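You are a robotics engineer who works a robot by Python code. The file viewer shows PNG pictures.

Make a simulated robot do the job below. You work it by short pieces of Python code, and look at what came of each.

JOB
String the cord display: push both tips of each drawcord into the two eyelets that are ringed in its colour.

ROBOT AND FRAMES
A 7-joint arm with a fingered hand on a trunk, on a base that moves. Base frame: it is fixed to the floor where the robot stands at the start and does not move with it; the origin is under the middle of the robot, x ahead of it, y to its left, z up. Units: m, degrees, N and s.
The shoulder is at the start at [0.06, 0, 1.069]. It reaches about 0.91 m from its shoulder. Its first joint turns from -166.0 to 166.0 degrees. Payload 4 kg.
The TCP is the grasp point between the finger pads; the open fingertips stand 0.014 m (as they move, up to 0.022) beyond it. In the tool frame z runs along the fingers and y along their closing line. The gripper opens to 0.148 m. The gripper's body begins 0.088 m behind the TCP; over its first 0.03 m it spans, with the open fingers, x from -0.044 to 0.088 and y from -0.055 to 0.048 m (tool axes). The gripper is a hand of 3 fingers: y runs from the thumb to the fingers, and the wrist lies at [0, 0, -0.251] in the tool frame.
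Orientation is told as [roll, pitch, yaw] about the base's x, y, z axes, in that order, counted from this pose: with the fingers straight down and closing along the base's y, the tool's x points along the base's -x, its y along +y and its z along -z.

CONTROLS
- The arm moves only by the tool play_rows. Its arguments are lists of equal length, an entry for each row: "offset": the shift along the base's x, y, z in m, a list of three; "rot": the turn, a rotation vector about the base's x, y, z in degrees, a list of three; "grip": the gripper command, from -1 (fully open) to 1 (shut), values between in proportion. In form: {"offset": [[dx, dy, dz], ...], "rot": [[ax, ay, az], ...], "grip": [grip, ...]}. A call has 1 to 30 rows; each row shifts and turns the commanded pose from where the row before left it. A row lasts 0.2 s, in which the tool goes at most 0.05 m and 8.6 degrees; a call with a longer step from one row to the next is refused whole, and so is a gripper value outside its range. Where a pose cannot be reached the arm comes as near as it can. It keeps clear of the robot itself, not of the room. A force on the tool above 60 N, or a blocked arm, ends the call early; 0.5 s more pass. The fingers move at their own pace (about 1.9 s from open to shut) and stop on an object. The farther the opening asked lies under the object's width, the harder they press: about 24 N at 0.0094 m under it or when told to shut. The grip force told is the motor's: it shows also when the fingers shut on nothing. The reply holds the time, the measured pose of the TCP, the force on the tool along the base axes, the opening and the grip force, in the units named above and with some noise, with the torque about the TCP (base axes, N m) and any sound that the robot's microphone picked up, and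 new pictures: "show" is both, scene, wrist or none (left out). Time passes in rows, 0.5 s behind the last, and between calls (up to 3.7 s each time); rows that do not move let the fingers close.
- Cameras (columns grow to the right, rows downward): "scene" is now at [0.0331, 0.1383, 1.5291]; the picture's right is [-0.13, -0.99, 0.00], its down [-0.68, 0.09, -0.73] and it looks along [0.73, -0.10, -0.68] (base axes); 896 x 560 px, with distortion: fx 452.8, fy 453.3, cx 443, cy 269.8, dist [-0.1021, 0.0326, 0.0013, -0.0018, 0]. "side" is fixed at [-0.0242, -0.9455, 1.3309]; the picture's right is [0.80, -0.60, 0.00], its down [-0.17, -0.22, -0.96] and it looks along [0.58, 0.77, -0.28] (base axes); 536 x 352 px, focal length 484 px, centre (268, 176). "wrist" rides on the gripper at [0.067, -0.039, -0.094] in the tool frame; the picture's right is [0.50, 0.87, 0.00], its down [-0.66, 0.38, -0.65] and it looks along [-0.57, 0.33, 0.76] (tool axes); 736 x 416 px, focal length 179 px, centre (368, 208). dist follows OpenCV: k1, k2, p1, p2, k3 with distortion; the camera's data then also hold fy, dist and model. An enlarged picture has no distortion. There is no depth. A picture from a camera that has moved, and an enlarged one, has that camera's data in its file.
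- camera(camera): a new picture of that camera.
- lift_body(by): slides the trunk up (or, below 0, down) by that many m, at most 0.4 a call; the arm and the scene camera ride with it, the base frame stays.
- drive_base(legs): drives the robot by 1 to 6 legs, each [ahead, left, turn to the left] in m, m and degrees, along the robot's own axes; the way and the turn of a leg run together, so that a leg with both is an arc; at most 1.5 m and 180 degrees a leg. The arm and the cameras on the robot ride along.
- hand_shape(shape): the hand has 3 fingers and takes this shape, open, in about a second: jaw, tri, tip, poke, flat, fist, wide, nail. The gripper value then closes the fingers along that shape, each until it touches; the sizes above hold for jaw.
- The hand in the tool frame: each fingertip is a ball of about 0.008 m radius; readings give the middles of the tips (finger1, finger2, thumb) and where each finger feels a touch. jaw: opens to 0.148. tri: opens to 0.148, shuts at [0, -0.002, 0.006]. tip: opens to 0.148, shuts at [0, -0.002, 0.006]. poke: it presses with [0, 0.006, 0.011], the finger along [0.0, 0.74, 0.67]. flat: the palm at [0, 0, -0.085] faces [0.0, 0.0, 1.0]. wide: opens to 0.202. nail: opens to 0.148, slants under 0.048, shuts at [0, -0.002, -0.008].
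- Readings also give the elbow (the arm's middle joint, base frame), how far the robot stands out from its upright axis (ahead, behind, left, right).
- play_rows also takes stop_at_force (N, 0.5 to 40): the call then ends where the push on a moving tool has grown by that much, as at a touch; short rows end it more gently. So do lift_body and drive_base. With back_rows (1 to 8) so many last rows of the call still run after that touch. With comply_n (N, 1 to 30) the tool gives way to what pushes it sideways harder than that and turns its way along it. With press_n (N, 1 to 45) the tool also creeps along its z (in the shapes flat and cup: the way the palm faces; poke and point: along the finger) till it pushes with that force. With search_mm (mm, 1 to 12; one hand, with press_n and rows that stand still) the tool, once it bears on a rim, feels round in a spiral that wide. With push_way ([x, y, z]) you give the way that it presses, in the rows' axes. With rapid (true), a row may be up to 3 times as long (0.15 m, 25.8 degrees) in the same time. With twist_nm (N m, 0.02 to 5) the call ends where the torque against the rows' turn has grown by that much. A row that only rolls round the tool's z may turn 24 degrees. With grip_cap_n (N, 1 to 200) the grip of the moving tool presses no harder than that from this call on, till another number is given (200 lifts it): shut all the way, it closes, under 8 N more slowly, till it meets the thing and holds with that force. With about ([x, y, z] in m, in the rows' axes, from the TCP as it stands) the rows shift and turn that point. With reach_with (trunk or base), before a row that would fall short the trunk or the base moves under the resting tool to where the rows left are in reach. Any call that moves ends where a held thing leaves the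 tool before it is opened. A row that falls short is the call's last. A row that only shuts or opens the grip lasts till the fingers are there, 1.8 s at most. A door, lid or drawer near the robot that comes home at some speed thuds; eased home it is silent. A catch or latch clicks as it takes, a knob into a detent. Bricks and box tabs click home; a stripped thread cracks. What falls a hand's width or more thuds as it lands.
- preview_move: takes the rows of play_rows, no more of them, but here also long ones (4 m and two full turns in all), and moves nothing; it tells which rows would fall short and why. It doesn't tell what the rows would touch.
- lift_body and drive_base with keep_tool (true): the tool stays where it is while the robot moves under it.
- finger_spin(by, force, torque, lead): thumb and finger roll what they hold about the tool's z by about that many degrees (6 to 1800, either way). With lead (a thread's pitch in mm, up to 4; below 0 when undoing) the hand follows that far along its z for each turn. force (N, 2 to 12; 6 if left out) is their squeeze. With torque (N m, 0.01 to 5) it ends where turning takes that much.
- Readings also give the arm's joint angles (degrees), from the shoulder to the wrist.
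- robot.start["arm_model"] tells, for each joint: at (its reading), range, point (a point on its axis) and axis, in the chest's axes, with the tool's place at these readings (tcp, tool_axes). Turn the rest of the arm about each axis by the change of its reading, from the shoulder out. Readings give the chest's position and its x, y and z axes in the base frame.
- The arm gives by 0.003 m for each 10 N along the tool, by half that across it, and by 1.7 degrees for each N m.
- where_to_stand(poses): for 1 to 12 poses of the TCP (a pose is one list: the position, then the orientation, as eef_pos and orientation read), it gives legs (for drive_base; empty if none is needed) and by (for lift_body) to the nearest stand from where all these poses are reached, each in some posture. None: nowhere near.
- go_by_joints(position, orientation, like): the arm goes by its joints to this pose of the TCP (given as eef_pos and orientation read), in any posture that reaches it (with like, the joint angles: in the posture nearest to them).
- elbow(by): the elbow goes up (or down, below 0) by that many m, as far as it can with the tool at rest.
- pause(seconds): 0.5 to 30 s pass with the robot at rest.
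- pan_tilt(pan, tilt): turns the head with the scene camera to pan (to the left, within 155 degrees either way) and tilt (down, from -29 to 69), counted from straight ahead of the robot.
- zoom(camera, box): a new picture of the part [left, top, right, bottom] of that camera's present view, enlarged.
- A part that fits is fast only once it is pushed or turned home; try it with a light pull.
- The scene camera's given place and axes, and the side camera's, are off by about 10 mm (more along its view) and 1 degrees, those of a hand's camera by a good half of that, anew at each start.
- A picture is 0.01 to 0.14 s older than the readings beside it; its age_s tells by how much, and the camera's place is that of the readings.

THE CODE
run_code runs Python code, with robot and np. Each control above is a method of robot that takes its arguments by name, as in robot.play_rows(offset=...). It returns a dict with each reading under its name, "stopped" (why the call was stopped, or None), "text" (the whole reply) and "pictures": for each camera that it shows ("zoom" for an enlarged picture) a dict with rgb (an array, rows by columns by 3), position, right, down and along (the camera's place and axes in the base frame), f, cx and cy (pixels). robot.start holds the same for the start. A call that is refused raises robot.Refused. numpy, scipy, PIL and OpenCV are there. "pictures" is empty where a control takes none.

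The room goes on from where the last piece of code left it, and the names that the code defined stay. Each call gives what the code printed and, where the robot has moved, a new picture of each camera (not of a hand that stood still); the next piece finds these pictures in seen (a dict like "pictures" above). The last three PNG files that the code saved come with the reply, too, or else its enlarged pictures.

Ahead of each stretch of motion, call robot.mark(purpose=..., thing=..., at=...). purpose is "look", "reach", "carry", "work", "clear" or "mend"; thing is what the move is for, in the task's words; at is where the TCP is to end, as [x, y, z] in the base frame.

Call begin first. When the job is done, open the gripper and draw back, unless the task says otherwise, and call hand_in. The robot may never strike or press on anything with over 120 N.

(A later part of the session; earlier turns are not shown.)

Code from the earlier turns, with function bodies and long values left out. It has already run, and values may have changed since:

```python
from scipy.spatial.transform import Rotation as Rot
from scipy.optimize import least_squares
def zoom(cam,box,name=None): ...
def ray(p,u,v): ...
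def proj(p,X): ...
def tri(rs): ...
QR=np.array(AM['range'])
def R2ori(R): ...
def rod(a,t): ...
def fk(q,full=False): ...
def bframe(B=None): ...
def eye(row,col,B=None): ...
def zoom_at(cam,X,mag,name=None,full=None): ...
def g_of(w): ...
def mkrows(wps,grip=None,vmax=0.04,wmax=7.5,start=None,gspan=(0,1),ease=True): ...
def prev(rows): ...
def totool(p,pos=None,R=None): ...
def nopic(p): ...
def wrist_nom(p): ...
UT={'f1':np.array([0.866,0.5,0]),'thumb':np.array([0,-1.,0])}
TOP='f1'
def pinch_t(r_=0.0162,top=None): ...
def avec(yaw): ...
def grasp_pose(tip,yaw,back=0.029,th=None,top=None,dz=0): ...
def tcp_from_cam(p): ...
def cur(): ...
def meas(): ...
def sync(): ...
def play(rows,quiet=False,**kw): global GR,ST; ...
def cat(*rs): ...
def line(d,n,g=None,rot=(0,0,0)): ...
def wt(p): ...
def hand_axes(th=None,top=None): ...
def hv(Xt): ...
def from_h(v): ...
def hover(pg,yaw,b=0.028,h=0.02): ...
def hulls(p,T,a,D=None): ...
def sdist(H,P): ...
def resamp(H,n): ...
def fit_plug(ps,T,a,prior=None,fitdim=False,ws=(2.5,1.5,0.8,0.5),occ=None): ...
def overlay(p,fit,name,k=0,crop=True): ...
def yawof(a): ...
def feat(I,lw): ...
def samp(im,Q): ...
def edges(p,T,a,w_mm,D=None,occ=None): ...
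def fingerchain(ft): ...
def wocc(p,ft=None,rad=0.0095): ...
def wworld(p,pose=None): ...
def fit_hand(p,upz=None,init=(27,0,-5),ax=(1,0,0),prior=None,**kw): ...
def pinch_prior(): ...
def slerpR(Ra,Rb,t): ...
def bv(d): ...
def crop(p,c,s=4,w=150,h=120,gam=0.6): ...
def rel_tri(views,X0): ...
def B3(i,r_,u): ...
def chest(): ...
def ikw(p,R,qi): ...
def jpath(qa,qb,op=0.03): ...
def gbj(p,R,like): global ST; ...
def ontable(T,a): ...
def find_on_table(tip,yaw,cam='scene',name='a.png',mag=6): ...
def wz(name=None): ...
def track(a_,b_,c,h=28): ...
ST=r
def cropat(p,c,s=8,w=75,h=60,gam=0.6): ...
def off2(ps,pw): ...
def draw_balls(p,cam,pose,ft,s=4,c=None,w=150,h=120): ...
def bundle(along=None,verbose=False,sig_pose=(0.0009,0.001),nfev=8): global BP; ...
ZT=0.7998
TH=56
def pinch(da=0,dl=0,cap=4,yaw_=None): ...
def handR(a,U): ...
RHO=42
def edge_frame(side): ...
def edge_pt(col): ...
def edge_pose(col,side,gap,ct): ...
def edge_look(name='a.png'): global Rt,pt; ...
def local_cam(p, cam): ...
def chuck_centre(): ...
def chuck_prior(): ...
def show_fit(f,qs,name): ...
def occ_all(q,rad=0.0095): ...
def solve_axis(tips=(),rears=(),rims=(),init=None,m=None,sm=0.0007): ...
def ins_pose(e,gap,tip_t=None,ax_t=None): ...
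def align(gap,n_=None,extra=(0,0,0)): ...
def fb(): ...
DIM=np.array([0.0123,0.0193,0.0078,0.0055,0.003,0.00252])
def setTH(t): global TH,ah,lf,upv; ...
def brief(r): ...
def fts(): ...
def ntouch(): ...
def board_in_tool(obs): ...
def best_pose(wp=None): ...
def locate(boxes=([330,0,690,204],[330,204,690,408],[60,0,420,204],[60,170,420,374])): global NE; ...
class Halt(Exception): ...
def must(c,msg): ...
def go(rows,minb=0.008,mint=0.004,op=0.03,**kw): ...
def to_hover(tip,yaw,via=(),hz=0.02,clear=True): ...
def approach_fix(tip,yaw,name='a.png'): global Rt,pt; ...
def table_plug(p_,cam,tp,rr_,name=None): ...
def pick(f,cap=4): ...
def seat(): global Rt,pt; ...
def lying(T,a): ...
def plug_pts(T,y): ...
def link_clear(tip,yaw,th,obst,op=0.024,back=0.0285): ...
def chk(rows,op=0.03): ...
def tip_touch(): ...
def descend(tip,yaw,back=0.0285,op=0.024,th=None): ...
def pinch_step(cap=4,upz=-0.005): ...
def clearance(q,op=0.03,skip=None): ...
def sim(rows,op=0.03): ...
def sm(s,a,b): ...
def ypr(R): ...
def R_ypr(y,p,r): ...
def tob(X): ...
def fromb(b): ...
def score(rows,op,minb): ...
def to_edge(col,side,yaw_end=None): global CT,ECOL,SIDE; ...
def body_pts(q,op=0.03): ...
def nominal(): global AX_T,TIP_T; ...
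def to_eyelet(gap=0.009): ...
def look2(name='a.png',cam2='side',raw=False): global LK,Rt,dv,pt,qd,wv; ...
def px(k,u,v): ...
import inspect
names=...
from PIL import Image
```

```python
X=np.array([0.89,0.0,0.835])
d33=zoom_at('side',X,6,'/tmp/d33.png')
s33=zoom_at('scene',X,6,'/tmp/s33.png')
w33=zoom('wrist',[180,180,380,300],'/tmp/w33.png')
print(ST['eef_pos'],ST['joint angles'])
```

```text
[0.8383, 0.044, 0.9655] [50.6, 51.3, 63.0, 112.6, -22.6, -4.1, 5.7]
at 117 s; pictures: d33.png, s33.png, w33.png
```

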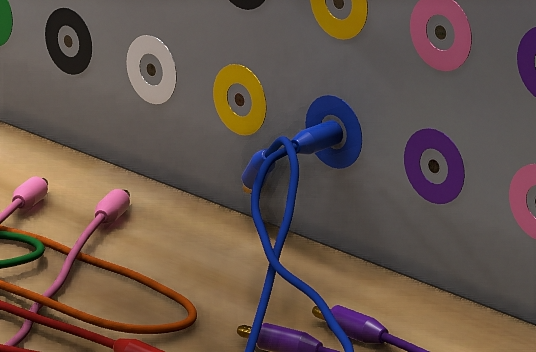

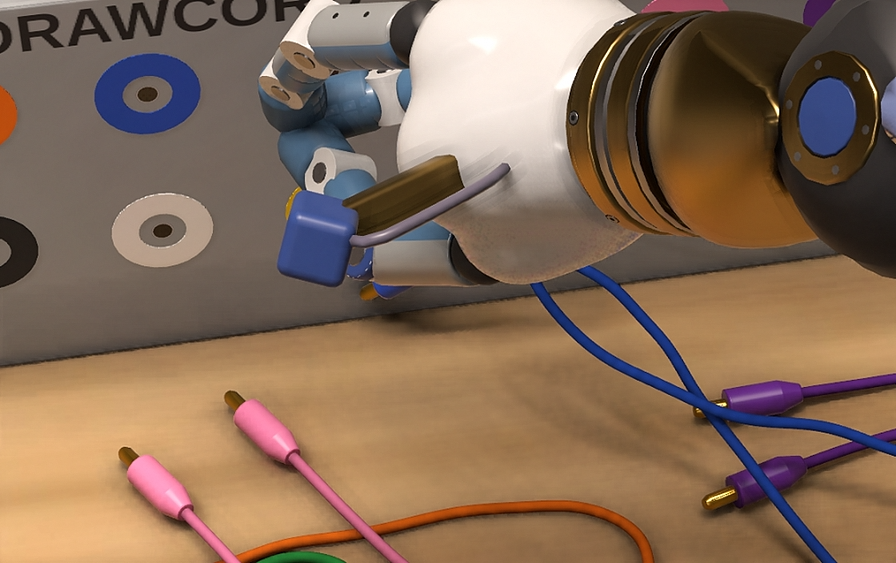

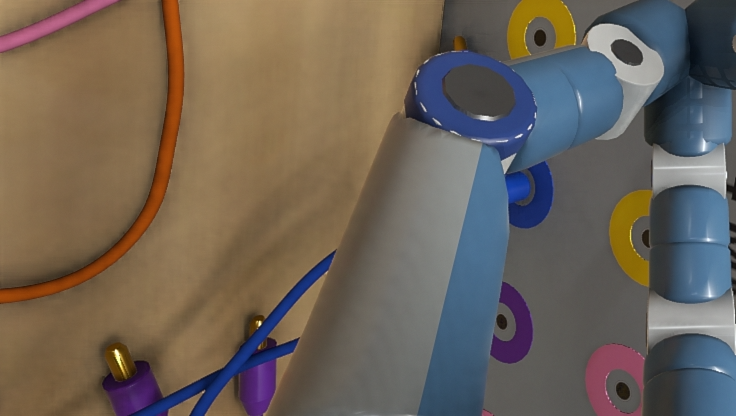

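```python
pt,Rt=locate();print(NE,pt)
qd=local_cam(d33,'side');qs=local_cam(s33,'scene');qw=wworld(w33,(pt,Rt))
T,e=tri([ray(qd,246,190),ray(qs,361,296),ray(qw,459,37)]);print(T,np.round(e,4),tob(T))
T2,e=tri([ray(qs,361,296),ray(qw,459,37)]);print(T2,np.round(e,4),tob(T2))
print(eye('L',6),tob(eye('L',6)))
im=Image.fromarray(d33['rgb']).crop((210,90,370,250)).resize((800,800),Image.BICUBIC);im=Image.fromarray((255*(np.array(im)/255)**0.7).astype('uint8'));im.save('/tmp/a.png')
im=Image.fromarray(s33['rgb']).crop((320,230,440,330)).resize((720,600),Image.BICUBIC);im=Image.fromarray((255*(np.array(im)/255)**0.7).astype('uint8'));im.save('/tmp/b.png')
```

```text
9 [0.838  0.0442 0.9659]
[0.906  0.0306 0.8143] [0.     0.0001 0.0001] [0.0016 0.0697 0.8143]
[0.9051 0.0307 0.8152] [0.0001 0.0001] [0.0024 0.0696 0.8152]
[ 0.9109 -0.0234  0.8592] [0.     0.1239 0.8592]
at 117 s; pictures: a.png, b.png
```

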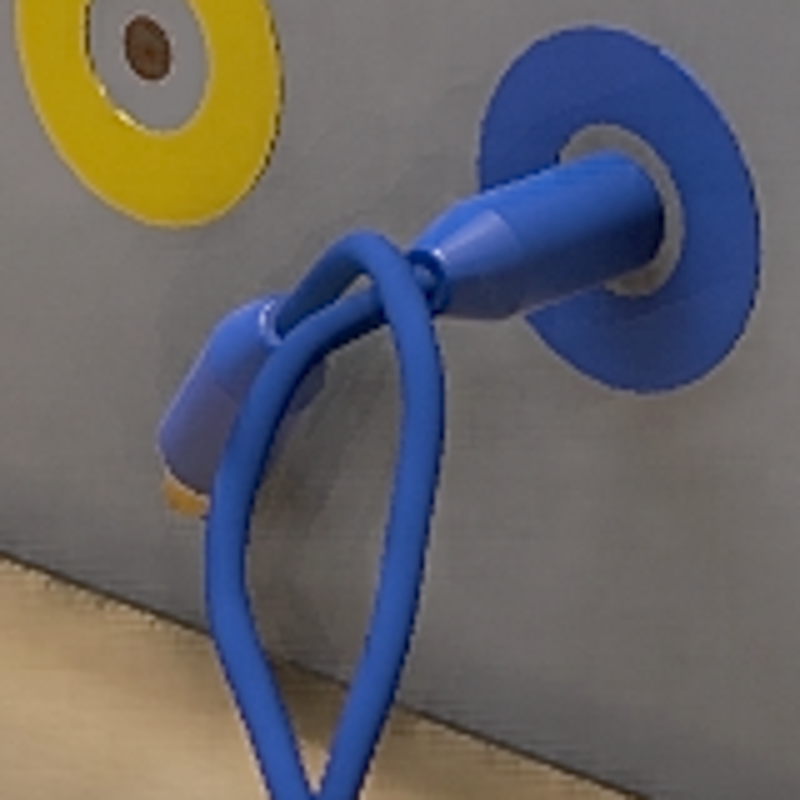

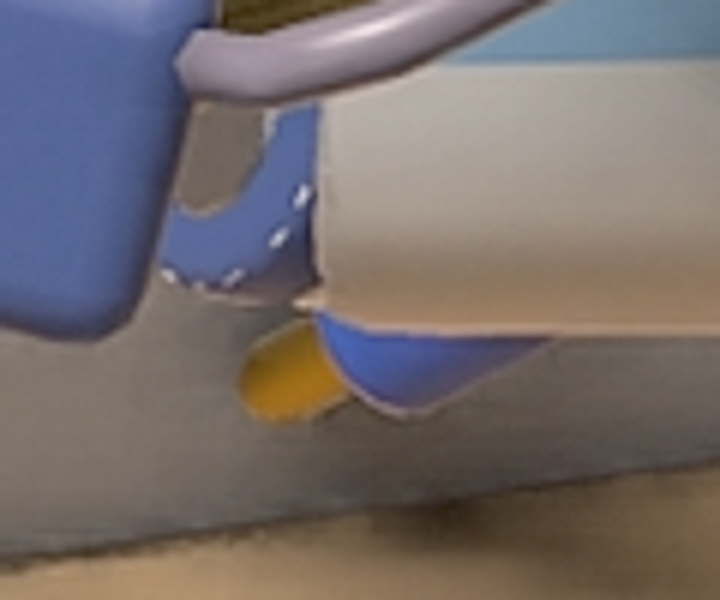

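```python
T=(T+T2)/2
o,d=ray(qd,264.5,154)
for t in np.arange(1.35,1.46,0.0005):
    X=o+t*d
    if abs(np.linalg.norm(X-T)-0.0394)<0.0003:
        a=(T-X)/np.linalg.norm(T-X);print(X.round(4),tob(X).round(4),'a',bv(a)/1000,'yaw',yawof(a),'pitch',np.degrees(np.arcsin(a[2])),proj(qs,X),proj(qs,T-a*0.0123))
print(proj(qs,T))
Image.new('RGB',(8,8)).save('/tmp/a.png')
```

```text
[0.894  0.0059 0.8431] [0.0151 0.0937 0.8431] a [ 0.3306 -0.6098 -0.7203] yaw 65.00938884434645 pitch -46.08269349970193 [[430.4172 258.0071]] [[382.4528 284.271 ]]
[[361.2267 295.8938]]
at 117 s; pictures: a.png
```

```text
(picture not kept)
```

```python
import time
def dens(P,n=200):
    P=np.array(P,float);s=np.r_[0,np.cumsum(np.linalg.norm(np.diff(P,axis=0),axis=1))];t=np.linspace(0,s[-1],n);return np.stack([np.interp(t,s,P[:,k]) for k in range(P.shape[1])],1)
def match(qa,Pa,qb,Pb):
    out=[];Rb=[ray(qb,*u) for u in dens(Pb)]
    for u in Pa:
        ra=ray(qa,*u);c=[tri([ra,rb]) for rb in Rb];k=int(np.argmin([x[1][0] for x in c]));out.append(np.r_[tob(c[k][0]),c[k][1][0],k])
    return np.array(out)
H_=[(274,144),(283,138),(291,148),(294,168),(292,195),(286,225),(276,255),(268,285),(260,315),(250,350)]
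L_=[(280,152),(266,163),(258,180),(255,200),(259,225),(270,255),(282,273),(303,288),(322,305),(338,330),(350,350)]
A_=[(538,285),(555,315),(585,345),(630,372),(680,397),(720,413),(770,420),(830,428),(896,450)]
B_=[(585,270),(620,293),(650,328),(680,368),(705,408),(750,462),(790,512),(830,560)]
np.set_printoptions(suppress=True,precision=4)
print(match(qd,H_,qs,B_));print(match(qd,L_,qs,A_))
print(ST['text'])
Image.new('RGB',(8,8)).save('/tmp/a.png')
```

```text
[[  0.0608   0.1415   0.8724   0.       3.    ]
 [  0.0566   0.1412   0.8726   0.002    0.    ]
 [  0.0518   0.1423   0.8672   0.0017   0.    ]
 [  0.0528   0.1471   0.8602   0.       9.    ]
 [  0.0665   0.1587   0.8537   0.0001  38.    ]
 [  0.0794   0.1674   0.8449   0.0001  65.    ]
 [  0.0932   0.1745   0.8363   0.0001  92.    ]
 [  0.1073   0.1833   0.8285   0.     120.    ]
 [  0.1214   0.192    0.821    0.     148.    ]
 [  0.1381   0.2022   0.8126   0.     181.    ]]
[[  0.045    0.1276   0.8581   0.0035   0.    ]
 [  0.0496   0.1267   0.8562   0.0001   2.    ]
 [  0.0592   0.1308   0.8512   0.      18.    ]
 [  0.0692   0.1386   0.8461   0.      37.    ]
 [  0.0831   0.1544   0.8421   0.      67.    ]
 [  0.1125   0.1886   0.8458   0.     129.    ]
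 [  0.0956   0.181    0.8306   0.0004 111.    ]
 [  0.103    0.2001   0.8313   0.     140.    ]
 [  0.1123   0.2197   0.8321   0.     171.    ]
 [  0.0674   0.1903   0.7979   0.     111.    ]
 [  0.0601   0.1926   0.7875   0.0011 111.    ]]
t: 115.1
eef_pos: [0.8383, 0.044, 0.9655]
orientation: [51.8, 32.9, -73.0]
wrist_force: [0.3, 0.0, -0.2]
torque: [0.02, -0.02, 0.0]
grip_width: 0.0008
grip_force: 0.2
shape: jaw
fingertips: [[0.0073, 0.0024, 0.006], [-0.0066, 0.0045, 0.0065], [-0.0002, -0.0097, 0.0063]]
joint angles: [50.6, 51.3, 63.0, 112.6, -22.6, -4.1, 5.7]
elbow: [0.4493, -0.2576, 1.2654]
joints allow a turn about the tool's z of: [300.0, -250.0]
trunk travel left (down, up): [-0.501, 0.089]
robot x, y, heading: [0.1915, -0.0673, 0.8]
stands out: [0.674, 0.345, 0.326, 0.318]
chest position: [0.1877, -0.0704, 1.0668]
chest axes: [[1.0, 0.0099, 0.0], [-0.0099, 1.0, -0.0002], [0.0, 0.0002, 1.0]]
head pan, tilt: [-7.7, 42.9]
stopped in row 9: the held thing left the tool; the commanded pose is now the measured one
at 117 s; pictures: a.png
```

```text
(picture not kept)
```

```python
aH=B3(330.6,-609.8,-720.3);aH/=np.linalg.norm(aH);TH_=T.copy()
SH=dens([fromb(np.array(b)) for b in [(0.0151,0.0937,0.8431),(0.021,0.105,0.855),(0.030,0.120,0.864),(0.04,0.135,0.864),(0.0528,0.1471,0.8602),(0.0665,0.1587,0.8537),(0.0932,0.1745,0.8363),(0.1381,0.2022,0.8126)]],60)
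SL=dens([fromb(np.array(b)) for b in [(0.027,0.124,0.859),(0.04,0.1245,0.858),(0.0496,0.1267,0.8562),(0.0592,0.1308,0.8512),(0.0692,0.1386,0.8461),(0.0831,0.1544,0.840),(0.0956,0.181,0.834),(0.112,0.22,0.828)]],60)
P6=dens([eye('L',6),eye('L',6)-0.024*bframe()[0]],10)
RAD=np.r_[np.full(6,0.0085),np.linspace(0.009,0.011,8),np.full(8,0.011)]
def hang_pose(psi,th,s=0.0295,op=0.024):
    n,rv,u=bframe();ap=aH-n*(aH@n);ap/=np.linalg.norm(ap);ap=rod(n,np.radians(psi))@ap
    t0=TH;setTH(th);R=handR(ap,-n);setTH(t0)
    G=TH_-aH*s;G=G-n*((G-eye('L',4))@n)-n*(0.0108+(56-th)*0.00007)
    return G-R@pinch_t(),R,ap
def chains(p,R,r_):
    ft=[r_*np.array(u)+[0,0,0.006] for u in([0.866,0.5,0],[-0.866,0.5,0],[0,-1,0])]
    return [p+c@R.T for c in fingerchain(ft)]
def dmin(ch,O,ro): return [round(1000*float((np.linalg.norm(c[:,None]-O[None],axis=2)-RAD[:,None]-ro).min()),1) for c in ch]
q0=np.array(ST['joint angles'])
for psi in(-20,-10,0,10,20):
  for th in(30,38,46,56):
    p,R,ap=hang_pose(psi,th);ch=chains(p,R,0.019);q,ok=ikw(p,R,q0)
    print(psi,th,'z',bv(R[:,2])/1000,'table',round(min((c[:,2]-RAD).min() for c in ch)-ZT,4),'L6',dmin(ch,P6,0.0056),'SL',dmin(ch,SL,0.002),'SH',dmin(ch,SH,0.002),ok,q.round().astype(int))
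Image.new('RGB',(8,8)).save('/tmp/a.png')
```

```text
-20 30 z [ 0.866  -0.1731 -0.4691] table -0.0013 L6 [49.3, 39.8, -0.5] SL [52.3, 45.5, -0.0] SH [23.8, 10.9, -8.8] False [  53  117  110  120  -24 -114    5]
-20 38 z [ 0.788  -0.2131 -0.5776] table 0.0033 L6 [47.6, 39.8, -3.1] SL [46.1, 45.8, -0.7] SH [22.8, 11.1, -10.3] False [  54  117  112  115  -21 -114    3]
-20 46 z [ 0.6947 -0.249  -0.6749] table 0.0084 L6 [45.5, 39.9, -4.4] SL [40.5, 46.1, -0.7] SH [21.5, 11.3, -3.9] False [  58  117  118  111    1 -105  -21]
-20 56 z [ 0.5592 -0.287  -0.7778] table 0.0133 L6 [42.6, 40.1, -5.0] SL [34.3, 46.5, 2.3] SH [19.8, 11.5, 4.4] True [ 45 113 100 102  24 -84 -34]
-10 30 z [ 0.866  -0.2519 -0.4319] table 0.0009 L6 [50.8, 37.7, 6.4] SL [53.1, 43.2, -1.3] SH [24.1, 9.6, -4.4] False [  19  117   66  118  136  -40 -117]
-10 38 z [ 0.788  -0.3102 -0.5318] table 0.0052 L6 [48.9, 37.8, 4.2] SL [45.8, 43.5, 5.8] SH [23.0, 9.8, -11.1] True [  28  114   74  114  123  -52 -112]
-10 46 z [ 0.6947 -0.3624 -0.6214] table 0.0099 L6 [46.8, 37.8, 2.7] SL [39.1, 43.8, 6.3] SH [21.8, 10.0, -5.0] True [  39  113   87  110  103  -66 -102]
-10 56 z [ 0.5592 -0.4177 -0.7161] table 0.0145 L6 [43.7, 37.8, 2.3] SL [31.8, 44.3, 8.0] SH [20.0, 10.3, 4.8] True [ 50 116 102 101  46 -76 -54]
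0 30 z [ 0.866  -0.3231 -0.3816] table 0.004 L6 [51.8, 34.8, 13.4] SL [53.6, 39.0, -5.3] SH [24.2, 8.2, -0.9] False [  28  117   74  116  131  -37 -112]
0 38 z [ 0.788  -0.3978 -0.4699] table 0.0077 L6 [49.9, 34.6, 11.5] SL [45.0, 38.5, 4.8] SH [23.1, 8.4, -9.3] True [  35  116   80  113  116  -48 -105]
0 46 z [ 0.6947 -0.4648 -0.549 ] table 0.0119 L6 [47.7, 34.2, 10.2] SL [37.2, 38.4, 13.6] SH [21.9, 8.7, -5.2] True [ 45 117  91 108  95 -60 -94]
0 56 z [ 0.5592 -0.5357 -0.6327] table 0.016 L6 [44.4, 33.8, 9.7] SL [28.7, 39.0, 14.7] SH [20.1, 9.0, 5.7] False [ 46 117  92  99  61 -61 -61]
10 30 z [ 0.866  -0.3844 -0.3197] table 0.0078 L6 [52.4, 29.5, 20.2] SL [53.7, 33.1, -11.7] SH [24.1, 6.8, 1.4] False [  32  117   77  115  126  -33 -104]
10 38 z [ 0.788  -0.4734 -0.3937] table 0.0109 L6 [50.4, 28.4, 18.7] SL [44.1, 32.2, 0.2] SH [23.0, 7.0, -8.7] False [ 37 117  80 111 111 -41 -95]
10 46 z [ 0.6947 -0.5531 -0.46  ] table 0.0144 L6 [48.1, 27.8, 17.7] SL [35.1, 31.9, 12.0] SH [21.8, 7.2, -5.5] False [ 42 117  84 106  93 -47 -83]
10 56 z [ 0.5592 -0.6374 -0.5301] table 0.0145 L6 [44.9, 27.4, 17.2] SL [25.0, 32.4, 21.9] SH [20.0, 7.6, 7.6] False [ 43 117  83  97  70 -46 -62]
20 30 z [ 0.866  -0.4341 -0.2481] table 0.0069 L6 [52.5, 23.2, 26.8] SL [53.7, 26.6, -6.1] SH [23.8, 5.2, 5.1] False [ 35 117  78 114 122 -27 -95]
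20 38 z [ 0.788  -0.5345 -0.3055] table 0.0088 L6 [50.5, 21.7, 25.5] SL [43.3, 25.4, -3.7] SH [22.8, 5.5, -3.9] False [ 38 117  79 110 108 -33 -87]
20 46 z [ 0.6947 -0.6245 -0.3569] table 0.0091 L6 [48.2, 20.9, 24.8] SL [33.0, 24.8, 8.8] SH [21.6, 5.7, -1.3] False [ 41 117  80 104  93 -36 -76]
20 56 z [ 0.5592 -0.7198 -0.4114] table 0.0092 L6 [44.9, 20.4, 24.4] SL [21.2, 25.4, 25.2] SH [19.8, 6.1, 10.9] False [ 43 117  79  95  75 -35 -60]
at 117 s; pictures: a.png
```

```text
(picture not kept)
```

```python
for psi,th in((5,30),(10,28),(0,34),(0,56)):
    p,R,ap=hang_pose(psi,th);print(psi,th,p.round(3),'rot from now',np.degrees(Rot.from_matrix(R@cur()[1].T).magnitude()).round())
    for seed in([0,40,0,100,0,-60,30],[20,50,30,110,-20,-50,0],[-10,50,-20,110,30,-50,-40],[30,60,40,110,30,-50,-60],[10,50,10,110,120,60,-120]):
        q,ok=ikw(p,R,np.array(seed,float));print('   ',q.round().astype(int),ok,np.round(clearance(q,0.022),3))
Image.new('RGB',(8,8)).save('/tmp/a.png')
```

```text
5 30 [0.887 0.014 0.833] rot from now 105.0
    [ -98  -27  -36  116  -26 -114  -17] False [ 0.014 -0.033]
    [ -97  -30  -34  116  -22 -114  -25] False [ 0.013 -0.032]
    [-117   -3  -64  116  130  -52 -144] True [ 0.002 -0.031]
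    [  27  117   72  116  128  -34 -105] False [-0.01  -0.007]
    [  26  117   70  116  129  -33 -104] False [-0.01  -0.006]
10 28 [0.887 0.015 0.833] rot from now 101.0
    [ -95  -34  -32  116  -28 -114  -20] False [ 0.013 -0.04 ]
    [ -94  -38  -30  116  -24 -114  -28] False [ 0.011 -0.038]
    [-116   -6  -63  116  128  -49 -141] True [ 0.002 -0.039]
    [  29  117   74  116  129  -30 -104] False [-0.01  0.  ]
    [  29  117   74  116  130  -30 -103] False [-0.01  0.  ]
0 34 [0.887 0.014 0.833] rot from now 108.0
    [-103  -16  -43  115  -26 -114  -10] False [ 0.008 -0.022]
    [-101  -21  -38  115  -18 -114  -23] False [ 0.007 -0.02 ]
    [-119    0  -66  115  130  -58 -143] True [ 0.001 -0.019]
    [  23  117   67  115  124  -39 -102] False [-0.002 -0.012]
    [  21  117   64  115  124  -37 -100] False [-0.004 -0.007]
0 56 [0.888 0.011 0.836] rot from now 107.0
    [-110   -5  -51   99  -14  -80   -9] True [-0.001  0.014]
    [ 24 117  60  99  80 -42 -61] False [-0.005  0.025]
    [-118    1  -65   99   33  -75  -47] True [-0.001  0.014]
    [ 28 117  65  99  77 -45 -62] False [-0.002  0.017]
    [ 23 117  58  99  81 -41 -61] False [-0.006  0.028]
at 117 s; pictures: a.png
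```

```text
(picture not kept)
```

```python
for psi,th in((5,30),(0,56)):
    p,R,ap=hang_pose(psi,th);print(psi,th,p.round(3),R2ori(R))
    for seed in([0,50,0,110,0,-70,120],[0,50,0,110,0,-70,-120],[20,50,30,110,0,-70,120],[20,50,30,110,0,-70,-120],[30,60,40,110,-20,-60,80],[30,60,40,110,160,60,-60],[30,60,40,110,-160,60,60]):
        q,ok=ikw(p,R,np.array(seed,float));print('   ',q.round().astype(int),ok,np.round(clearance(q,0.022),3))
c,Rc=chest();print(c,fk(np.array(ST['joint angles']),True)[2]+c)
pi_,Ri=ins_pose(('L',6),0.003);print(pi_,ikw(pi_,Ri,np.array([0,50,0,110,0,-70,30.])))
Image.new('RGB',(8,8)).save('/tmp/a.png')
```

```text
5 30 [0.887 0.014 0.833] [ 41.3886 -62.0187 -19.1729]
    [-101  -22  -41  116  -32 -114   -6] False [ 0.019 -0.036]
    [  26  117   71  116  129  -34 -104] False [-0.01  -0.007]
    [-101  -22  -41  116  -32 -114   -6] False [ 0.019 -0.036]
    [  32  117   78  116  128  -36 -109] False [-0.007 -0.009]
    [  64  117  117  118  -47 -114   33] False [-0.007  0.031]
    [  24  117   69  116  129  -33 -103] False [-0.011 -0.004]
    [  9 117  38 137 -43 114  84] False [0.198 0.124]
0 56 [0.888 0.011 0.836] [ 28.6834 -43.8425   8.9383]
    [-103  -18  -34   99  -79  -73   44] True [-0.001  0.014]
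    [ 27 117  64  99  78 -44 -62] False [-0.003  0.019]
    [-105  -13  -40   99  -64  -77   33] True [-0.001  0.014]
    [ 48 117  94  99  60 -62 -61] False [-0.004  0.022]
    [-114   -1  -58   99   16  -78  -34] True [-0.001  0.014]
    [ 22 117  58  99  81 -40 -61] False [-0.007  0.03 ]
    [  4 117   5 124 -73 114 101] False [0.239 0.265]
[ 0.1877 -0.0704  1.0668] [[ 0.2477 -0.0704  0.9051]
 [ 0.2477 -0.0704  1.067 ]
 [ 0.2292 -0.0632  1.166 ]
 [ 0.2146 -0.0677  1.4039]
 [ 0.2984 -0.1311  1.4356]
 [ 0.4759 -0.2605  1.4255]
 [ 0.4759 -0.2605  1.3555]]
[ 0.8755 -0.0256  0.8621] (array([ -83.1901,  -83.    ,   -7.9312,  130.4995,  -24.5035, -114.    ,   47.8582]), False)
at 117 s; pictures: a.png
```

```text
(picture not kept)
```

```python
import builtins
used=set()
for n in names:
    f_=globals()[n]
    if hasattr(f_,'__code__'):
        def walk(co):
            for x in co.co_names:
                if x in globals() and not callable(globals()[x]) and not inspect.ismodule(globals()[x]):used.add(x)
            for k in co.co_consts:
                if inspect.iscode(k):walk(k)
        walk(f_.__code__)
print(sorted(used));print(robot.start['arm_model'])
Image.new('RGB',(8,8)).save('/tmp/a.png')
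```

```text
['AX', 'AX_T', 'BP', 'CA', 'CAL', 'CMD', 'COL', 'CT', 'DIM', 'DONE', 'E', 'ECOL', 'EYES', 'GR', 'HUE', 'LK', 'NE', 'OBS', 'PT', 'QR', 'R0', 'RD', 'RHO', 'RI', 'RO', 'Rt', 'SIDE', 'ST', 'T', 'TCP0', 'TH', 'TIP_T', 'TOP', 'UT', 'WN', 'ZB', 'ZT', 'ah', 'dv', 'lf', 'pt', 'q0', 'qd', 'rng', 'robot', 'upv', 'wv']
{'at': [21.42, -11.38, -15.1, 103.63, -2.94, 87.37, -126.1], 'range': [[-164.0, 164.0], [-84.0, 118.0], [-147.0, 147.0], [2.0, 147.0], [-164.0, 164.0], [-115.0, 115.0], [-172.0, 172.0]], 'point': [[0.06, 0.0, -0.1617], [0.06, 0.0, 0.0002], [0.0415, 0.0072, 0.0992], [0.0269, 0.0027, 0.3371], [0.1107, -0.0607, 0.3688], [0.2882, -0.1901, 0.3587], [0.2882, -0.1901, 0.2887]], 'axis': [[0.0, 0.0, -1.0], [0.3652, 0.9309, 0.0], [-0.1837, 0.072, 0.9803], [0.5903, 0.8055, 0.0514], [0.8071, -0.5886, -0.046], [0.5892, 0.808, 0.0001], [0.0, 0.0001, -1.0]], 'slides': [False, False, False, False, False, False, False], 'tcp': [0.2882, -0.1901, 0.108], 'tool_axes': [[-1.0, 0.0, 0.0], [0.0, 1.0, 0.0001], [0.0, 0.0001, -1.0]]}
at 117 s; pictures: a.png
```

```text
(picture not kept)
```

```python
q0=np.array(robot.start['arm_model']['at'])
c,Rc=chest();qn=np.array(ST['joint angles']);print(c+Rc@fk(qn)[0],ST['eef_pos'],c+Rc@fk(qn,True)[2][3],ST['elbow'])
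for psi,th in((5,30),(0,56)):
    p,R,ap=hang_pose(psi,th);print(psi,th,p.round(3),R2ori(R))
    for seed in(qn,[0,50,0,110,0,-70,120],[20,50,30,110,0,-70,120],[20,50,30,110,0,-70,-120],[30,60,40,110,-20,-60,80],[30,60,40,110,160,60,-60]):
        q,ok=ikw(p,R,np.array(seed,float));print('   ',q.round().astype(int),ok,np.round(clearance(q,0.022),3))
Image.new('RGB',(8,8)).save('/tmp/a.png')
```

```text
[0.8377 0.0443 0.9673] [0.8383, 0.044, 0.9655] [ 0.448  -0.2582  1.2645] [0.4493, -0.2576, 1.2654]
5 30 [0.887 0.014 0.833] [ 41.3886 -62.0187 -19.1729]
    [ 10  57   9 107 -33 -52 -68] True [ 0.002 -0.031]
    [ 58 107  79 107  15 -30 171] True [ 0.002 -0.031]
    [ 58 107  79 107  15 -30 171] True [ 0.002 -0.031]
    [ 32  65  36 107 -31 -40 -93] True [ 0.002 -0.031]
    [-10  58 -15 107 -31 -61 -50] True [ 0.002 -0.031]
    [ 48  81  58 107 163  31  51] True [ 0.002 -0.031]
0 56 [0.888 0.011 0.836] [ 28.6834 -43.8425   8.9383]
    [ 51  88  77  90 -76  27 -80] True [-0.001  0.014]
    [ 26  57  26  90  70  23 171] True [-0.001  0.014]
    [ 25  57  26  90  70  24 171] True [-0.001  0.014]
    [ 46  77  63  90 -47  15 -97] True [-0.001  0.014]
    [ 51  88  77  90 105 -27 100] True [-0.001  0.014]
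    [ 43  71  56  90 163 -12  59] True [-0.001  0.014]
at 117 s; pictures: a.png
```

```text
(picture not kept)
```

```python
def setTOP(t,th=56):
    global TOP,LOW,HI
    TOP=t;LOW=(1,2) if t=='f1' else (0,1);HI=0 if t=='f1' else 2;setTH(th)
setTOP('thumb');print(UT)
for psi,th in((5,30),(0,32),(-5,32),(0,26),(5,26)):
    p,R,ap=hang_pose(psi,th);ch=chains(p,R,0.019)
    print(psi,th,'table',round(min((c[:,2]-RAD).min() for c in ch)-ZT,4),'L6',dmin(ch,P6,0.0056),'SL',dmin(ch,SL,0.002),'SH',dmin(ch,SH,0.002),'rot',np.degrees(Rot.from_matrix(R@cur()[1].T).magnitude()).round())
    h=p+B3(-35,-22,8)
    rows=mkrows([(cur()[0]+B3(-25,10,-30),slerpR(cur()[1],R,0.3)),(h,R)],g_of(0.026))
    o,Q=sim(rows,0.026);print('  ',len(o),o[:,:2].min(0).round(3),o[:,2].all(),Q[::3].round().astype(int).tolist(),Q[-1].round(),np.round(clearance(ikw(p,R,Q[-1])[0],0.022),3))
Image.new('RGB',(8,8)).save('/tmp/a.png')
```

```text
{'f1': array([0.866, 0.5  , 0.   ]), 'thumb': array([ 0., -1.,  0.])}
5 30 table 0.0058 L6 [32.4, 16.8, 52.2] SL [36.1, -8.4, 53.7] SH [7.5, 0.4, 24.1] rot 23.0
   5 [0.029 0.012] True [[51, 51, 63, 113, -23, -4, 6], [46, 61, 52, 122, -20, -33, 5]] [ 42.  71.  49. 115. -20. -41.   4.] [0.002 0.005]
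0 32 table 0.0049 L6 [34.7, 12.8, 51.4] SL [38.9, -2.7, 51.4] SH [8.3, -3.2, 23.9] rot 19.0
   5 [0.026 0.011] True [[51, 51, 63, 113, -23, -4, 6], [44, 57, 50, 122, -18, -32, 4]] [ 39.  66.  46. 115. -17. -39.   3.] [0.002 0.004]
-5 32 table 0.0033 L6 [36.4, 9.3, 50.9] SL [41.7, -0.5, 51.3] SH [9.0, -4.8, 23.9] rot 18.0
   5 [0.024 0.009] True [[51, 51, 63, 113, -23, -4, 6], [41, 54, 47, 122, -16, -33, 4]] [ 35.  62.  43. 116. -13. -40.   2.] [0.002 0.002]
0 26 table 0.0015 L6 [34.9, 14.6, 52.7] SL [39.5, -10.1, 56.3] SH [8.2, 4.0, 24.6] rot 24.0
   5 [0.028 0.008] True [[51, 51, 63, 113, -23, -4, 6], [42, 58, 49, 124, -17, -39, 3]] [ 37.  68.  45. 117. -16. -49.   2.] [0.002 0.001]
5 26 table 0.0033 L6 [33.0, 18.0, 53.0] SL [36.6, -11.7, 56.6] SH [7.4, 5.3, 24.6] rot 26.0
   5 [0.03 0.01] True [[51, 51, 63, 113, -23, -4, 6], [45, 61, 51, 123, -19, -38, 4]] [ 40.  72.  48. 116. -19. -48.   4.] [0.002 0.003]
at 117 s; pictures: a.png
```

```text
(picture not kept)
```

```python
pH,RH,ap=hang_pose(3,31);h=pH+B3(-30,0,2)
rows=mkrows([(cur()[0]+B3(-8,8,-60),slerpR(cur()[1],RH,0.6)),(h+B3(-8,-8,18),RH),(h,RH)],g_of(0.026),vmax=0.03)
p,R=cur()
for o,w_ in zip(rows['offset'],rows['rot']):
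    p=p+o;R=Rot.from_rotvec(w_,degrees=True).as_matrix()@R;ch=chains(p,R,0.021);print(dmin(ch,SL,0.002),dmin(ch,SH,0.002),dmin(ch,P6,0.0056))
robot.mark(purpose='mend',thing='blue drawcord tip that hangs over the other one',at=pH.tolist())
r=go(rows,minb=0.008,mint=0.002,op=0.026)
pt,Rt=locate();print(NE,'cmd-true',bv(cur()[0]-pt))
w34=zoom('wrist',[290,130,474,234],'/tmp/w34.png');d34=zoom_at('side',TH_-aH*0.025,6,'/tmp/d34.png')
```

```text
[129.4, 89.9, 108.6] [124.1, 85.5, 106.1] [128.0, 89.3, 110.8]
[106.8, 63.6, 91.8] [102.0, 61.6, 90.8] [106.5, 66.3, 96.0]
[84.2, 38.0, 77.1] [79.5, 41.1, 76.3] [84.9, 46.2, 83.0]
[61.8, 13.3, 63.6] [54.9, 23.7, 59.3] [62.4, 28.2, 69.4]
[43.8, -7.2, 57.1] [31.8, 9.9, 45.9] [43.5, 22.8, 61.4]
[38.5, -8.5, 56.9] [22.2, 7.4, 43.1] [37.5, 25.7, 60.2]
  rows 6 clear board 0.017 table 0.006 ik True min|q6| 10 end [44, 70, 48, 113, -23, -37, 5]
t 119.0 tcp [0.8535, 0.0112, 0.8331] F [0.2, 0.8, 0.3] grip 0.0242 0.1 q [44, 71, 49, 114, -21, -37, 3]
8 cmd-true [ 2.7 -1.   0.9]
at 120 s; pictures: scene, wrist, side, w34.png, d34.png
```

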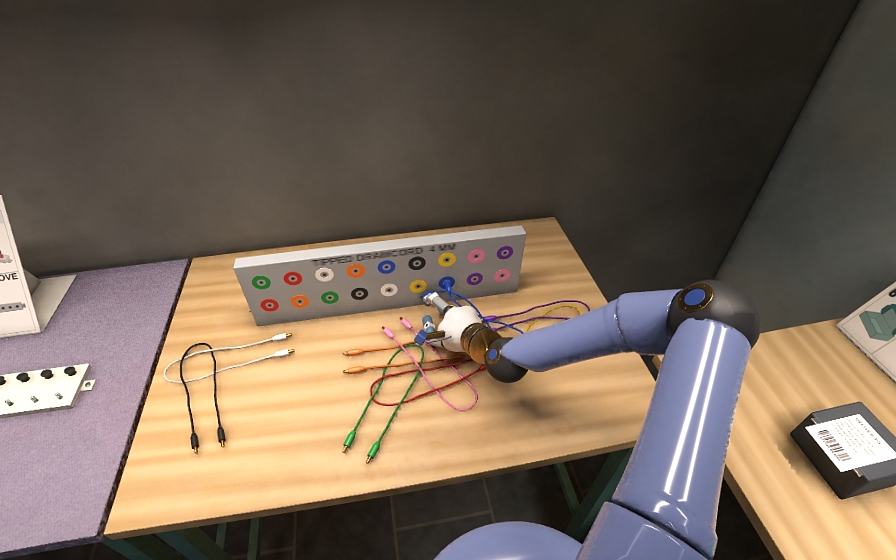

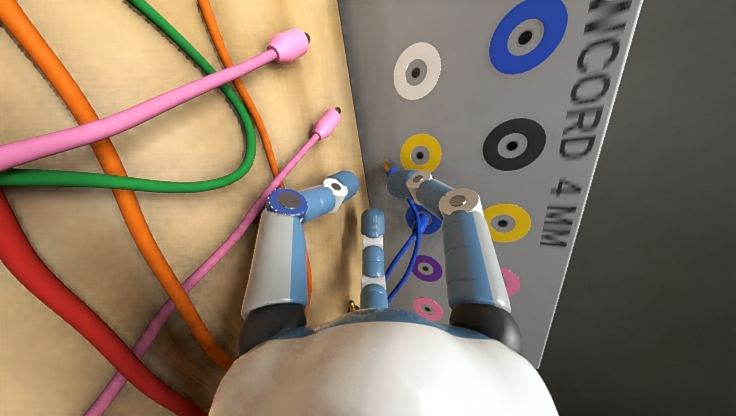

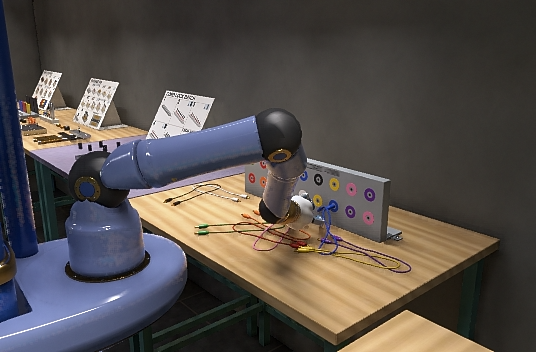

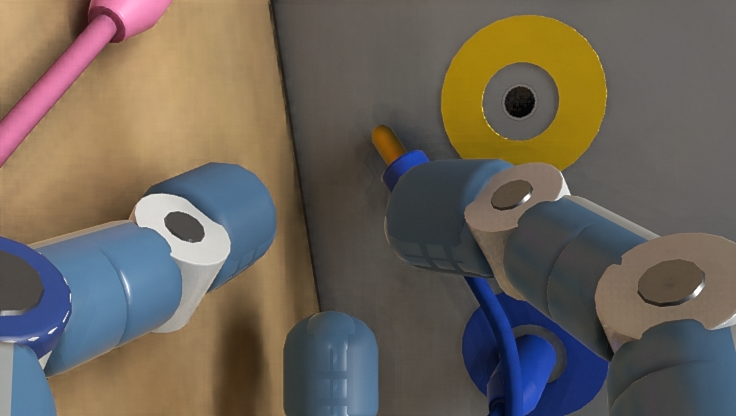

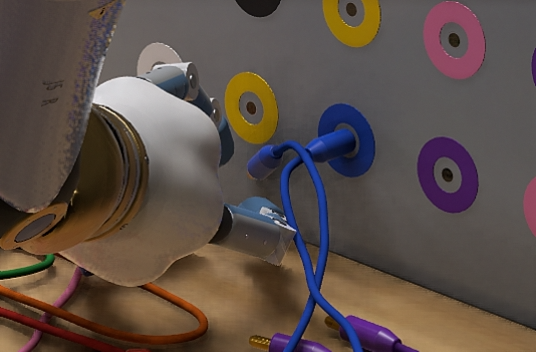

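```python
s34=zoom_at('scene',TH_-aH*0.025,6)
qd=local_cam(d34,'side');qs=local_cam(s34,'scene');qw=wworld(w34,(pt,Rt))
X,e=tri([ray(qd,252,178),ray(qw,378,126)]);print(X,e,tob(X))
def big(p_,c,s=6,w=120,h=100,g=0.7):
    l,t=int(c[0]-w/2),int(c[1]-h/2);im=Image.fromarray(p_['rgb']).crop((l,t,l+w,t+h)).resize((int(w*s),int(h*s)),Image.BICUBIC);print('origin',l,t,s);return (255*(np.array(im)/255)**g).astype('uint8')
Image.fromarray(np.hstack([big(d34,(275,160)),big(s34,proj(qs,X-aH*0.02)[0],3,240,200)])).save('/tmp/a.png')
```

```text
[0.9071 0.0362 0.8241] [np.float64(0.0006780252945268017), np.float64(0.0006780252945269433)] [0.0002 0.0642 0.8241]
origin 215 110 6
origin 304 166 3
at 120 s; pictures: a.png
```

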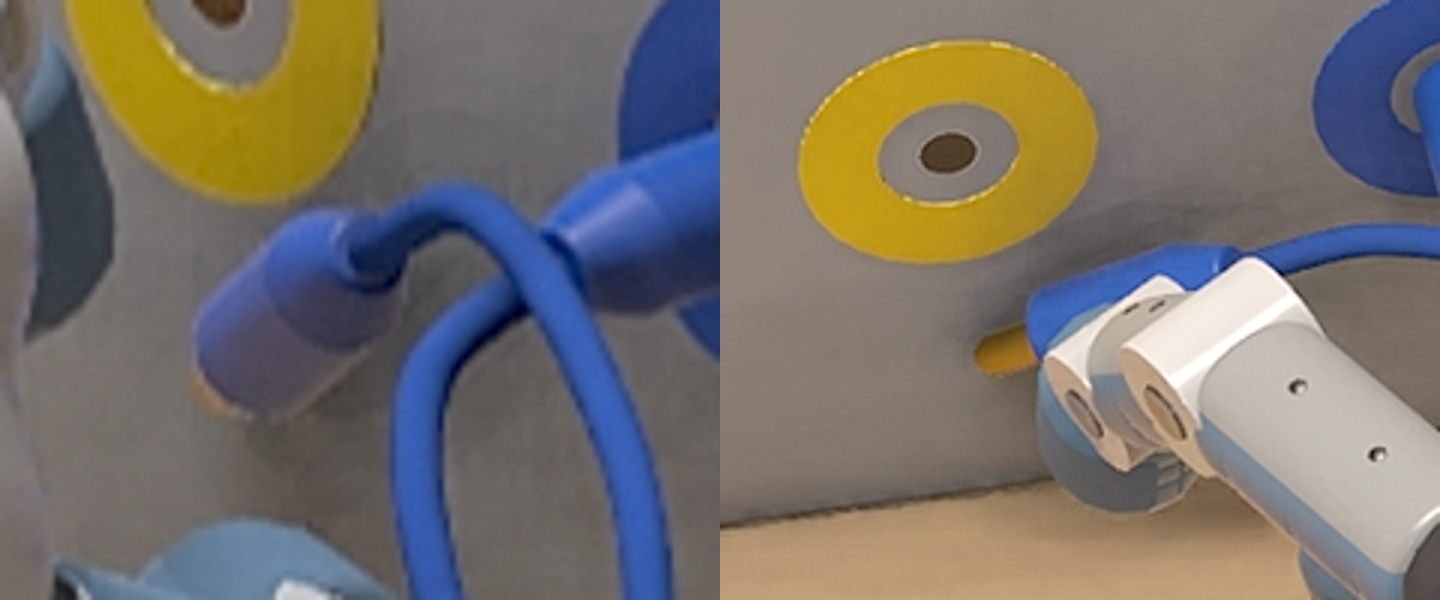

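```python
LT=DIM[:3].sum()
def solve_world(tips,rears,T0,a0):
    def un(x):a=x[3:]/np.linalg.norm(x[3:]);return x[:3]/1000,a
    def res(x):
        T,a=un(x);o=[(np.linalg.norm(x[3:])-1)*10]
        for q,uv in tips:o+=list((proj(q,T)[0]-uv)/q['f']*np.linalg.norm(T-q['position'])/0.0005)
        for q,uv in rears:o+=list((proj(q,T-a*LT)[0]-uv)/q['f']*np.linalg.norm(T-q['position'])/0.0005)
        return np.array(o)
    s=least_squares(res,np.r_[T0*1000,a0]);T,a=un(s.x);print('tip',tob(T),'axis',bv(a)/1000,'grip pt',tob(T-a*0.0295),'res',s.fun.round(1));return T,a
TH_,aH=solve_world([(qs,(304+(975-720)/3,166+355/3)),(qw,(378,126)),(qd,(215+215/6,110+395/6))],[(qd,(215+372/6,110+250/6)),(qs,(304+(1235-720)/3,166+265/3))],X,aH)
f=fit_plug([qd,qs,qw],TH_,aH,ws=(1.2,0.8,0.5));print(tob(f['T']),bv(f['a'])/1000,f['n'],f['inl'],tob(f['T']-f['a']*0.0295))
Image.fromarray(np.hstack([overlay(q,f,None,k)[:480,:600] for k,q in enumerate((qd,qs,qw))])[::1,::1]).resize((1350,360)).save('/tmp/a.png')
```

```text
tip [0.0012 0.0641 0.8253] axis [ 0.3282 -0.7417 -0.585 ] grip pt [0.0109 0.086  0.8426] res [-0.   0.6  0.7  0.1  0.4  0.1 -1.   0.7  0.3 -1.2  0.5]
[0.0013 0.0648 0.8249] [ 0.3509 -0.7153 -0.6043] 173 118 [0.0116 0.0859 0.8427]
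at 120 s; pictures: a.png
```

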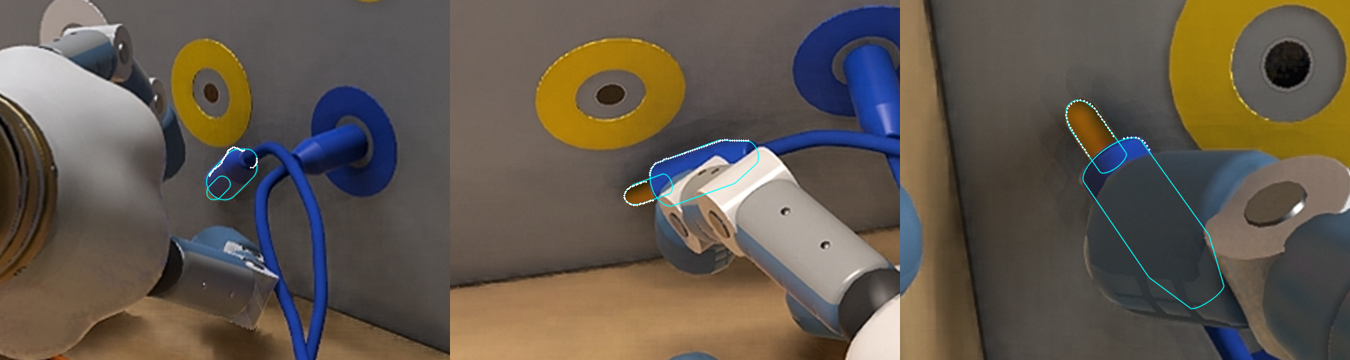

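```python
TH_,aH=(TH_+f['T'])/2,(aH+f['a'])/np.linalg.norm(aH+f['a'])
pH,RH,ap=hang_pose(-2,32);ch=chains(pH,RH,0.019);print(dmin(ch,SL,0.002),dmin(ch,SH,0.002),dmin(ch,P6,0.0056))
e=cur()[0]-pt
rows=mkrows([(pH+e+B3(-22,0,0),RH),(pH+e+B3(-12,0,0),RH)],g_of(0.028),vmax=0.007,wmax=3)
r=go(rows,minb=0.004,mint=0.002,op=0.028)
def hang_look():
    global pt,Rt,TH_,aH
    pt,Rt=locate();print(NE,'cmd-true',bv(cur()[0]-pt))
    w_=zoom('wrist',[310,140,433,210]);d_=zoom_at('side',TH_-aH*0.025,6);s_=zoom_at('scene',TH_-aH*0.025,6)
    qs_=[local_cam(d_,'side'),local_cam(s_,'scene'),wworld(w_,(pt,Rt))]
    f=fit_plug(qs_,TH_,aH,ws=(3,2,1.2,0.8,0.5));print(tob(f['T']),bv(f['a'])/1000,f['n'],f['inl'],'grip',tob(f['T']-f['a']*0.0295))
    ft=np.array(ST['fingertips']);print('balls',[tob(pt+Rt@x).round(4) for x in ft]);print('in hand',hv(Rt.T@(f['T']-pt)),hv(Rt.T@(f['T']-f['a']*0.0295-pt)))
    Image.fromarray(np.hstack([overlay(q,f,None,k)[:480,:600] for k,q in enumerate(qs_)])).resize((1350,360)).save('/tmp/a.png');return f
f=hang_look()
```

```text
[38.2, -4.7, 52.0] [11.6, -2.0, 21.3] [33.5, 12.0, 49.7]
  rows 5 clear board 0.010 table 0.008 ik True min|q6| 30 end [46, 75, 53, 108, -26, -30, 8]
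t 121.2 tcp [0.8773, 0.0147, 0.8412] F [-0.4, -0.8, 0.0] grip 0.0272 0.1 q [46, 75, 52, 109, -25, -31, 8]
7 cmd-true [ 1.3 -1.1  0.1]
[0.0116 0.0642 0.8315] [-0.2789 -0.8812 -0.3818] 9 9 grip [0.0033 0.0902 0.8428]
balls [array([0.0217, 0.0754, 0.8597]), array([0.0228, 0.1004, 0.8314]), array([0.0391, 0.0664, 0.8258])]
in hand [26.9 -5.5 -0.5] [  5.7   3.3 -19.1]
at 121 s; pictures: scene, wrist, side, a.png
```

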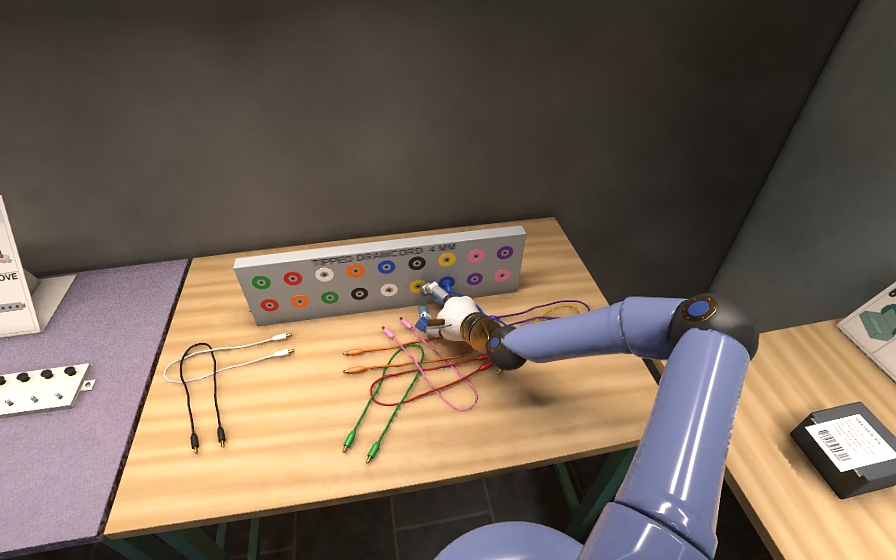

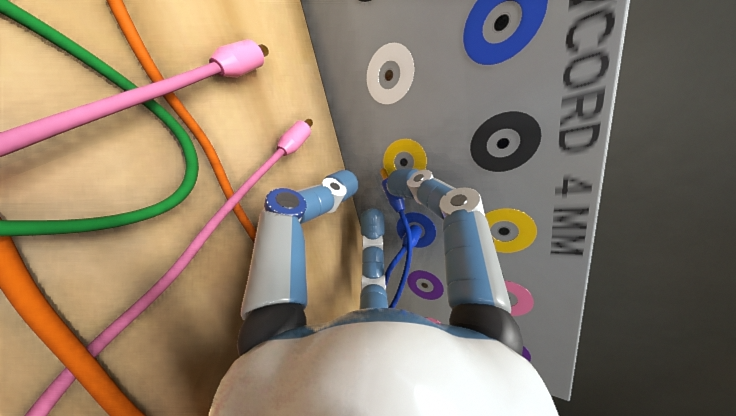

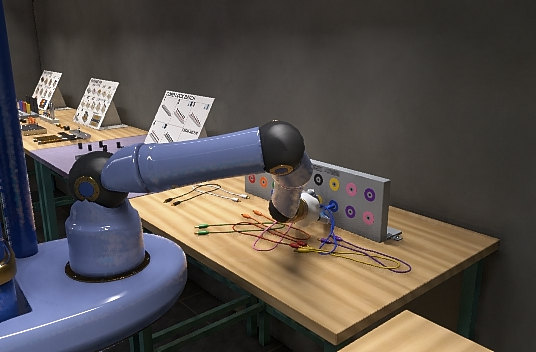

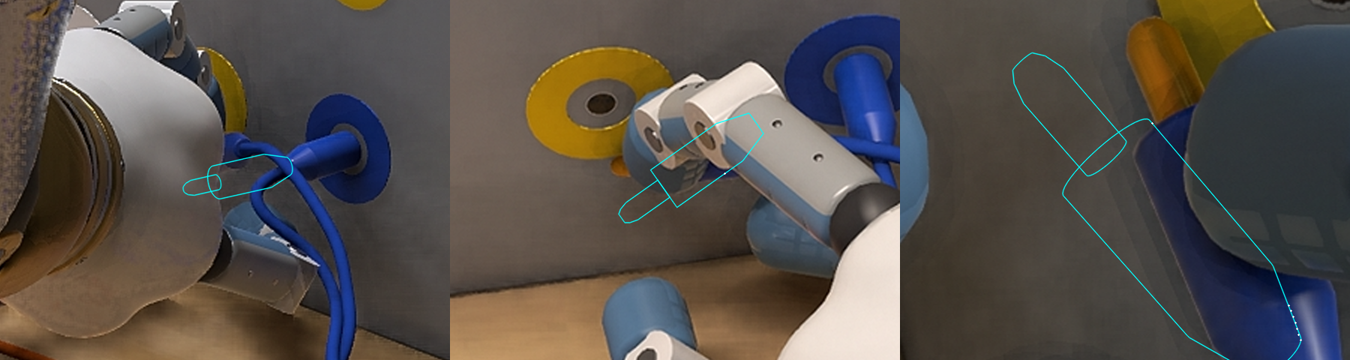

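```python
w35=zoom('wrist',[330,155,453,225],'/tmp/w35.png');d35=zoom_at('side',TH_-aH*0.025,6);s35=zoom_at('scene',TH_-aH*0.025,6)
qd=local_cam(d35,'side');qs=local_cam(s35,'scene');qw=wworld(w35,(pt,Rt))
Image.fromarray(np.hstack([big(d35,(290,160)),big(s35,(440,260),3,240,200)])).save('/tmp/a.png')
```

```text
origin 230 110 6
origin 320 160 3
at 121 s; pictures: w35.png, a.png
```

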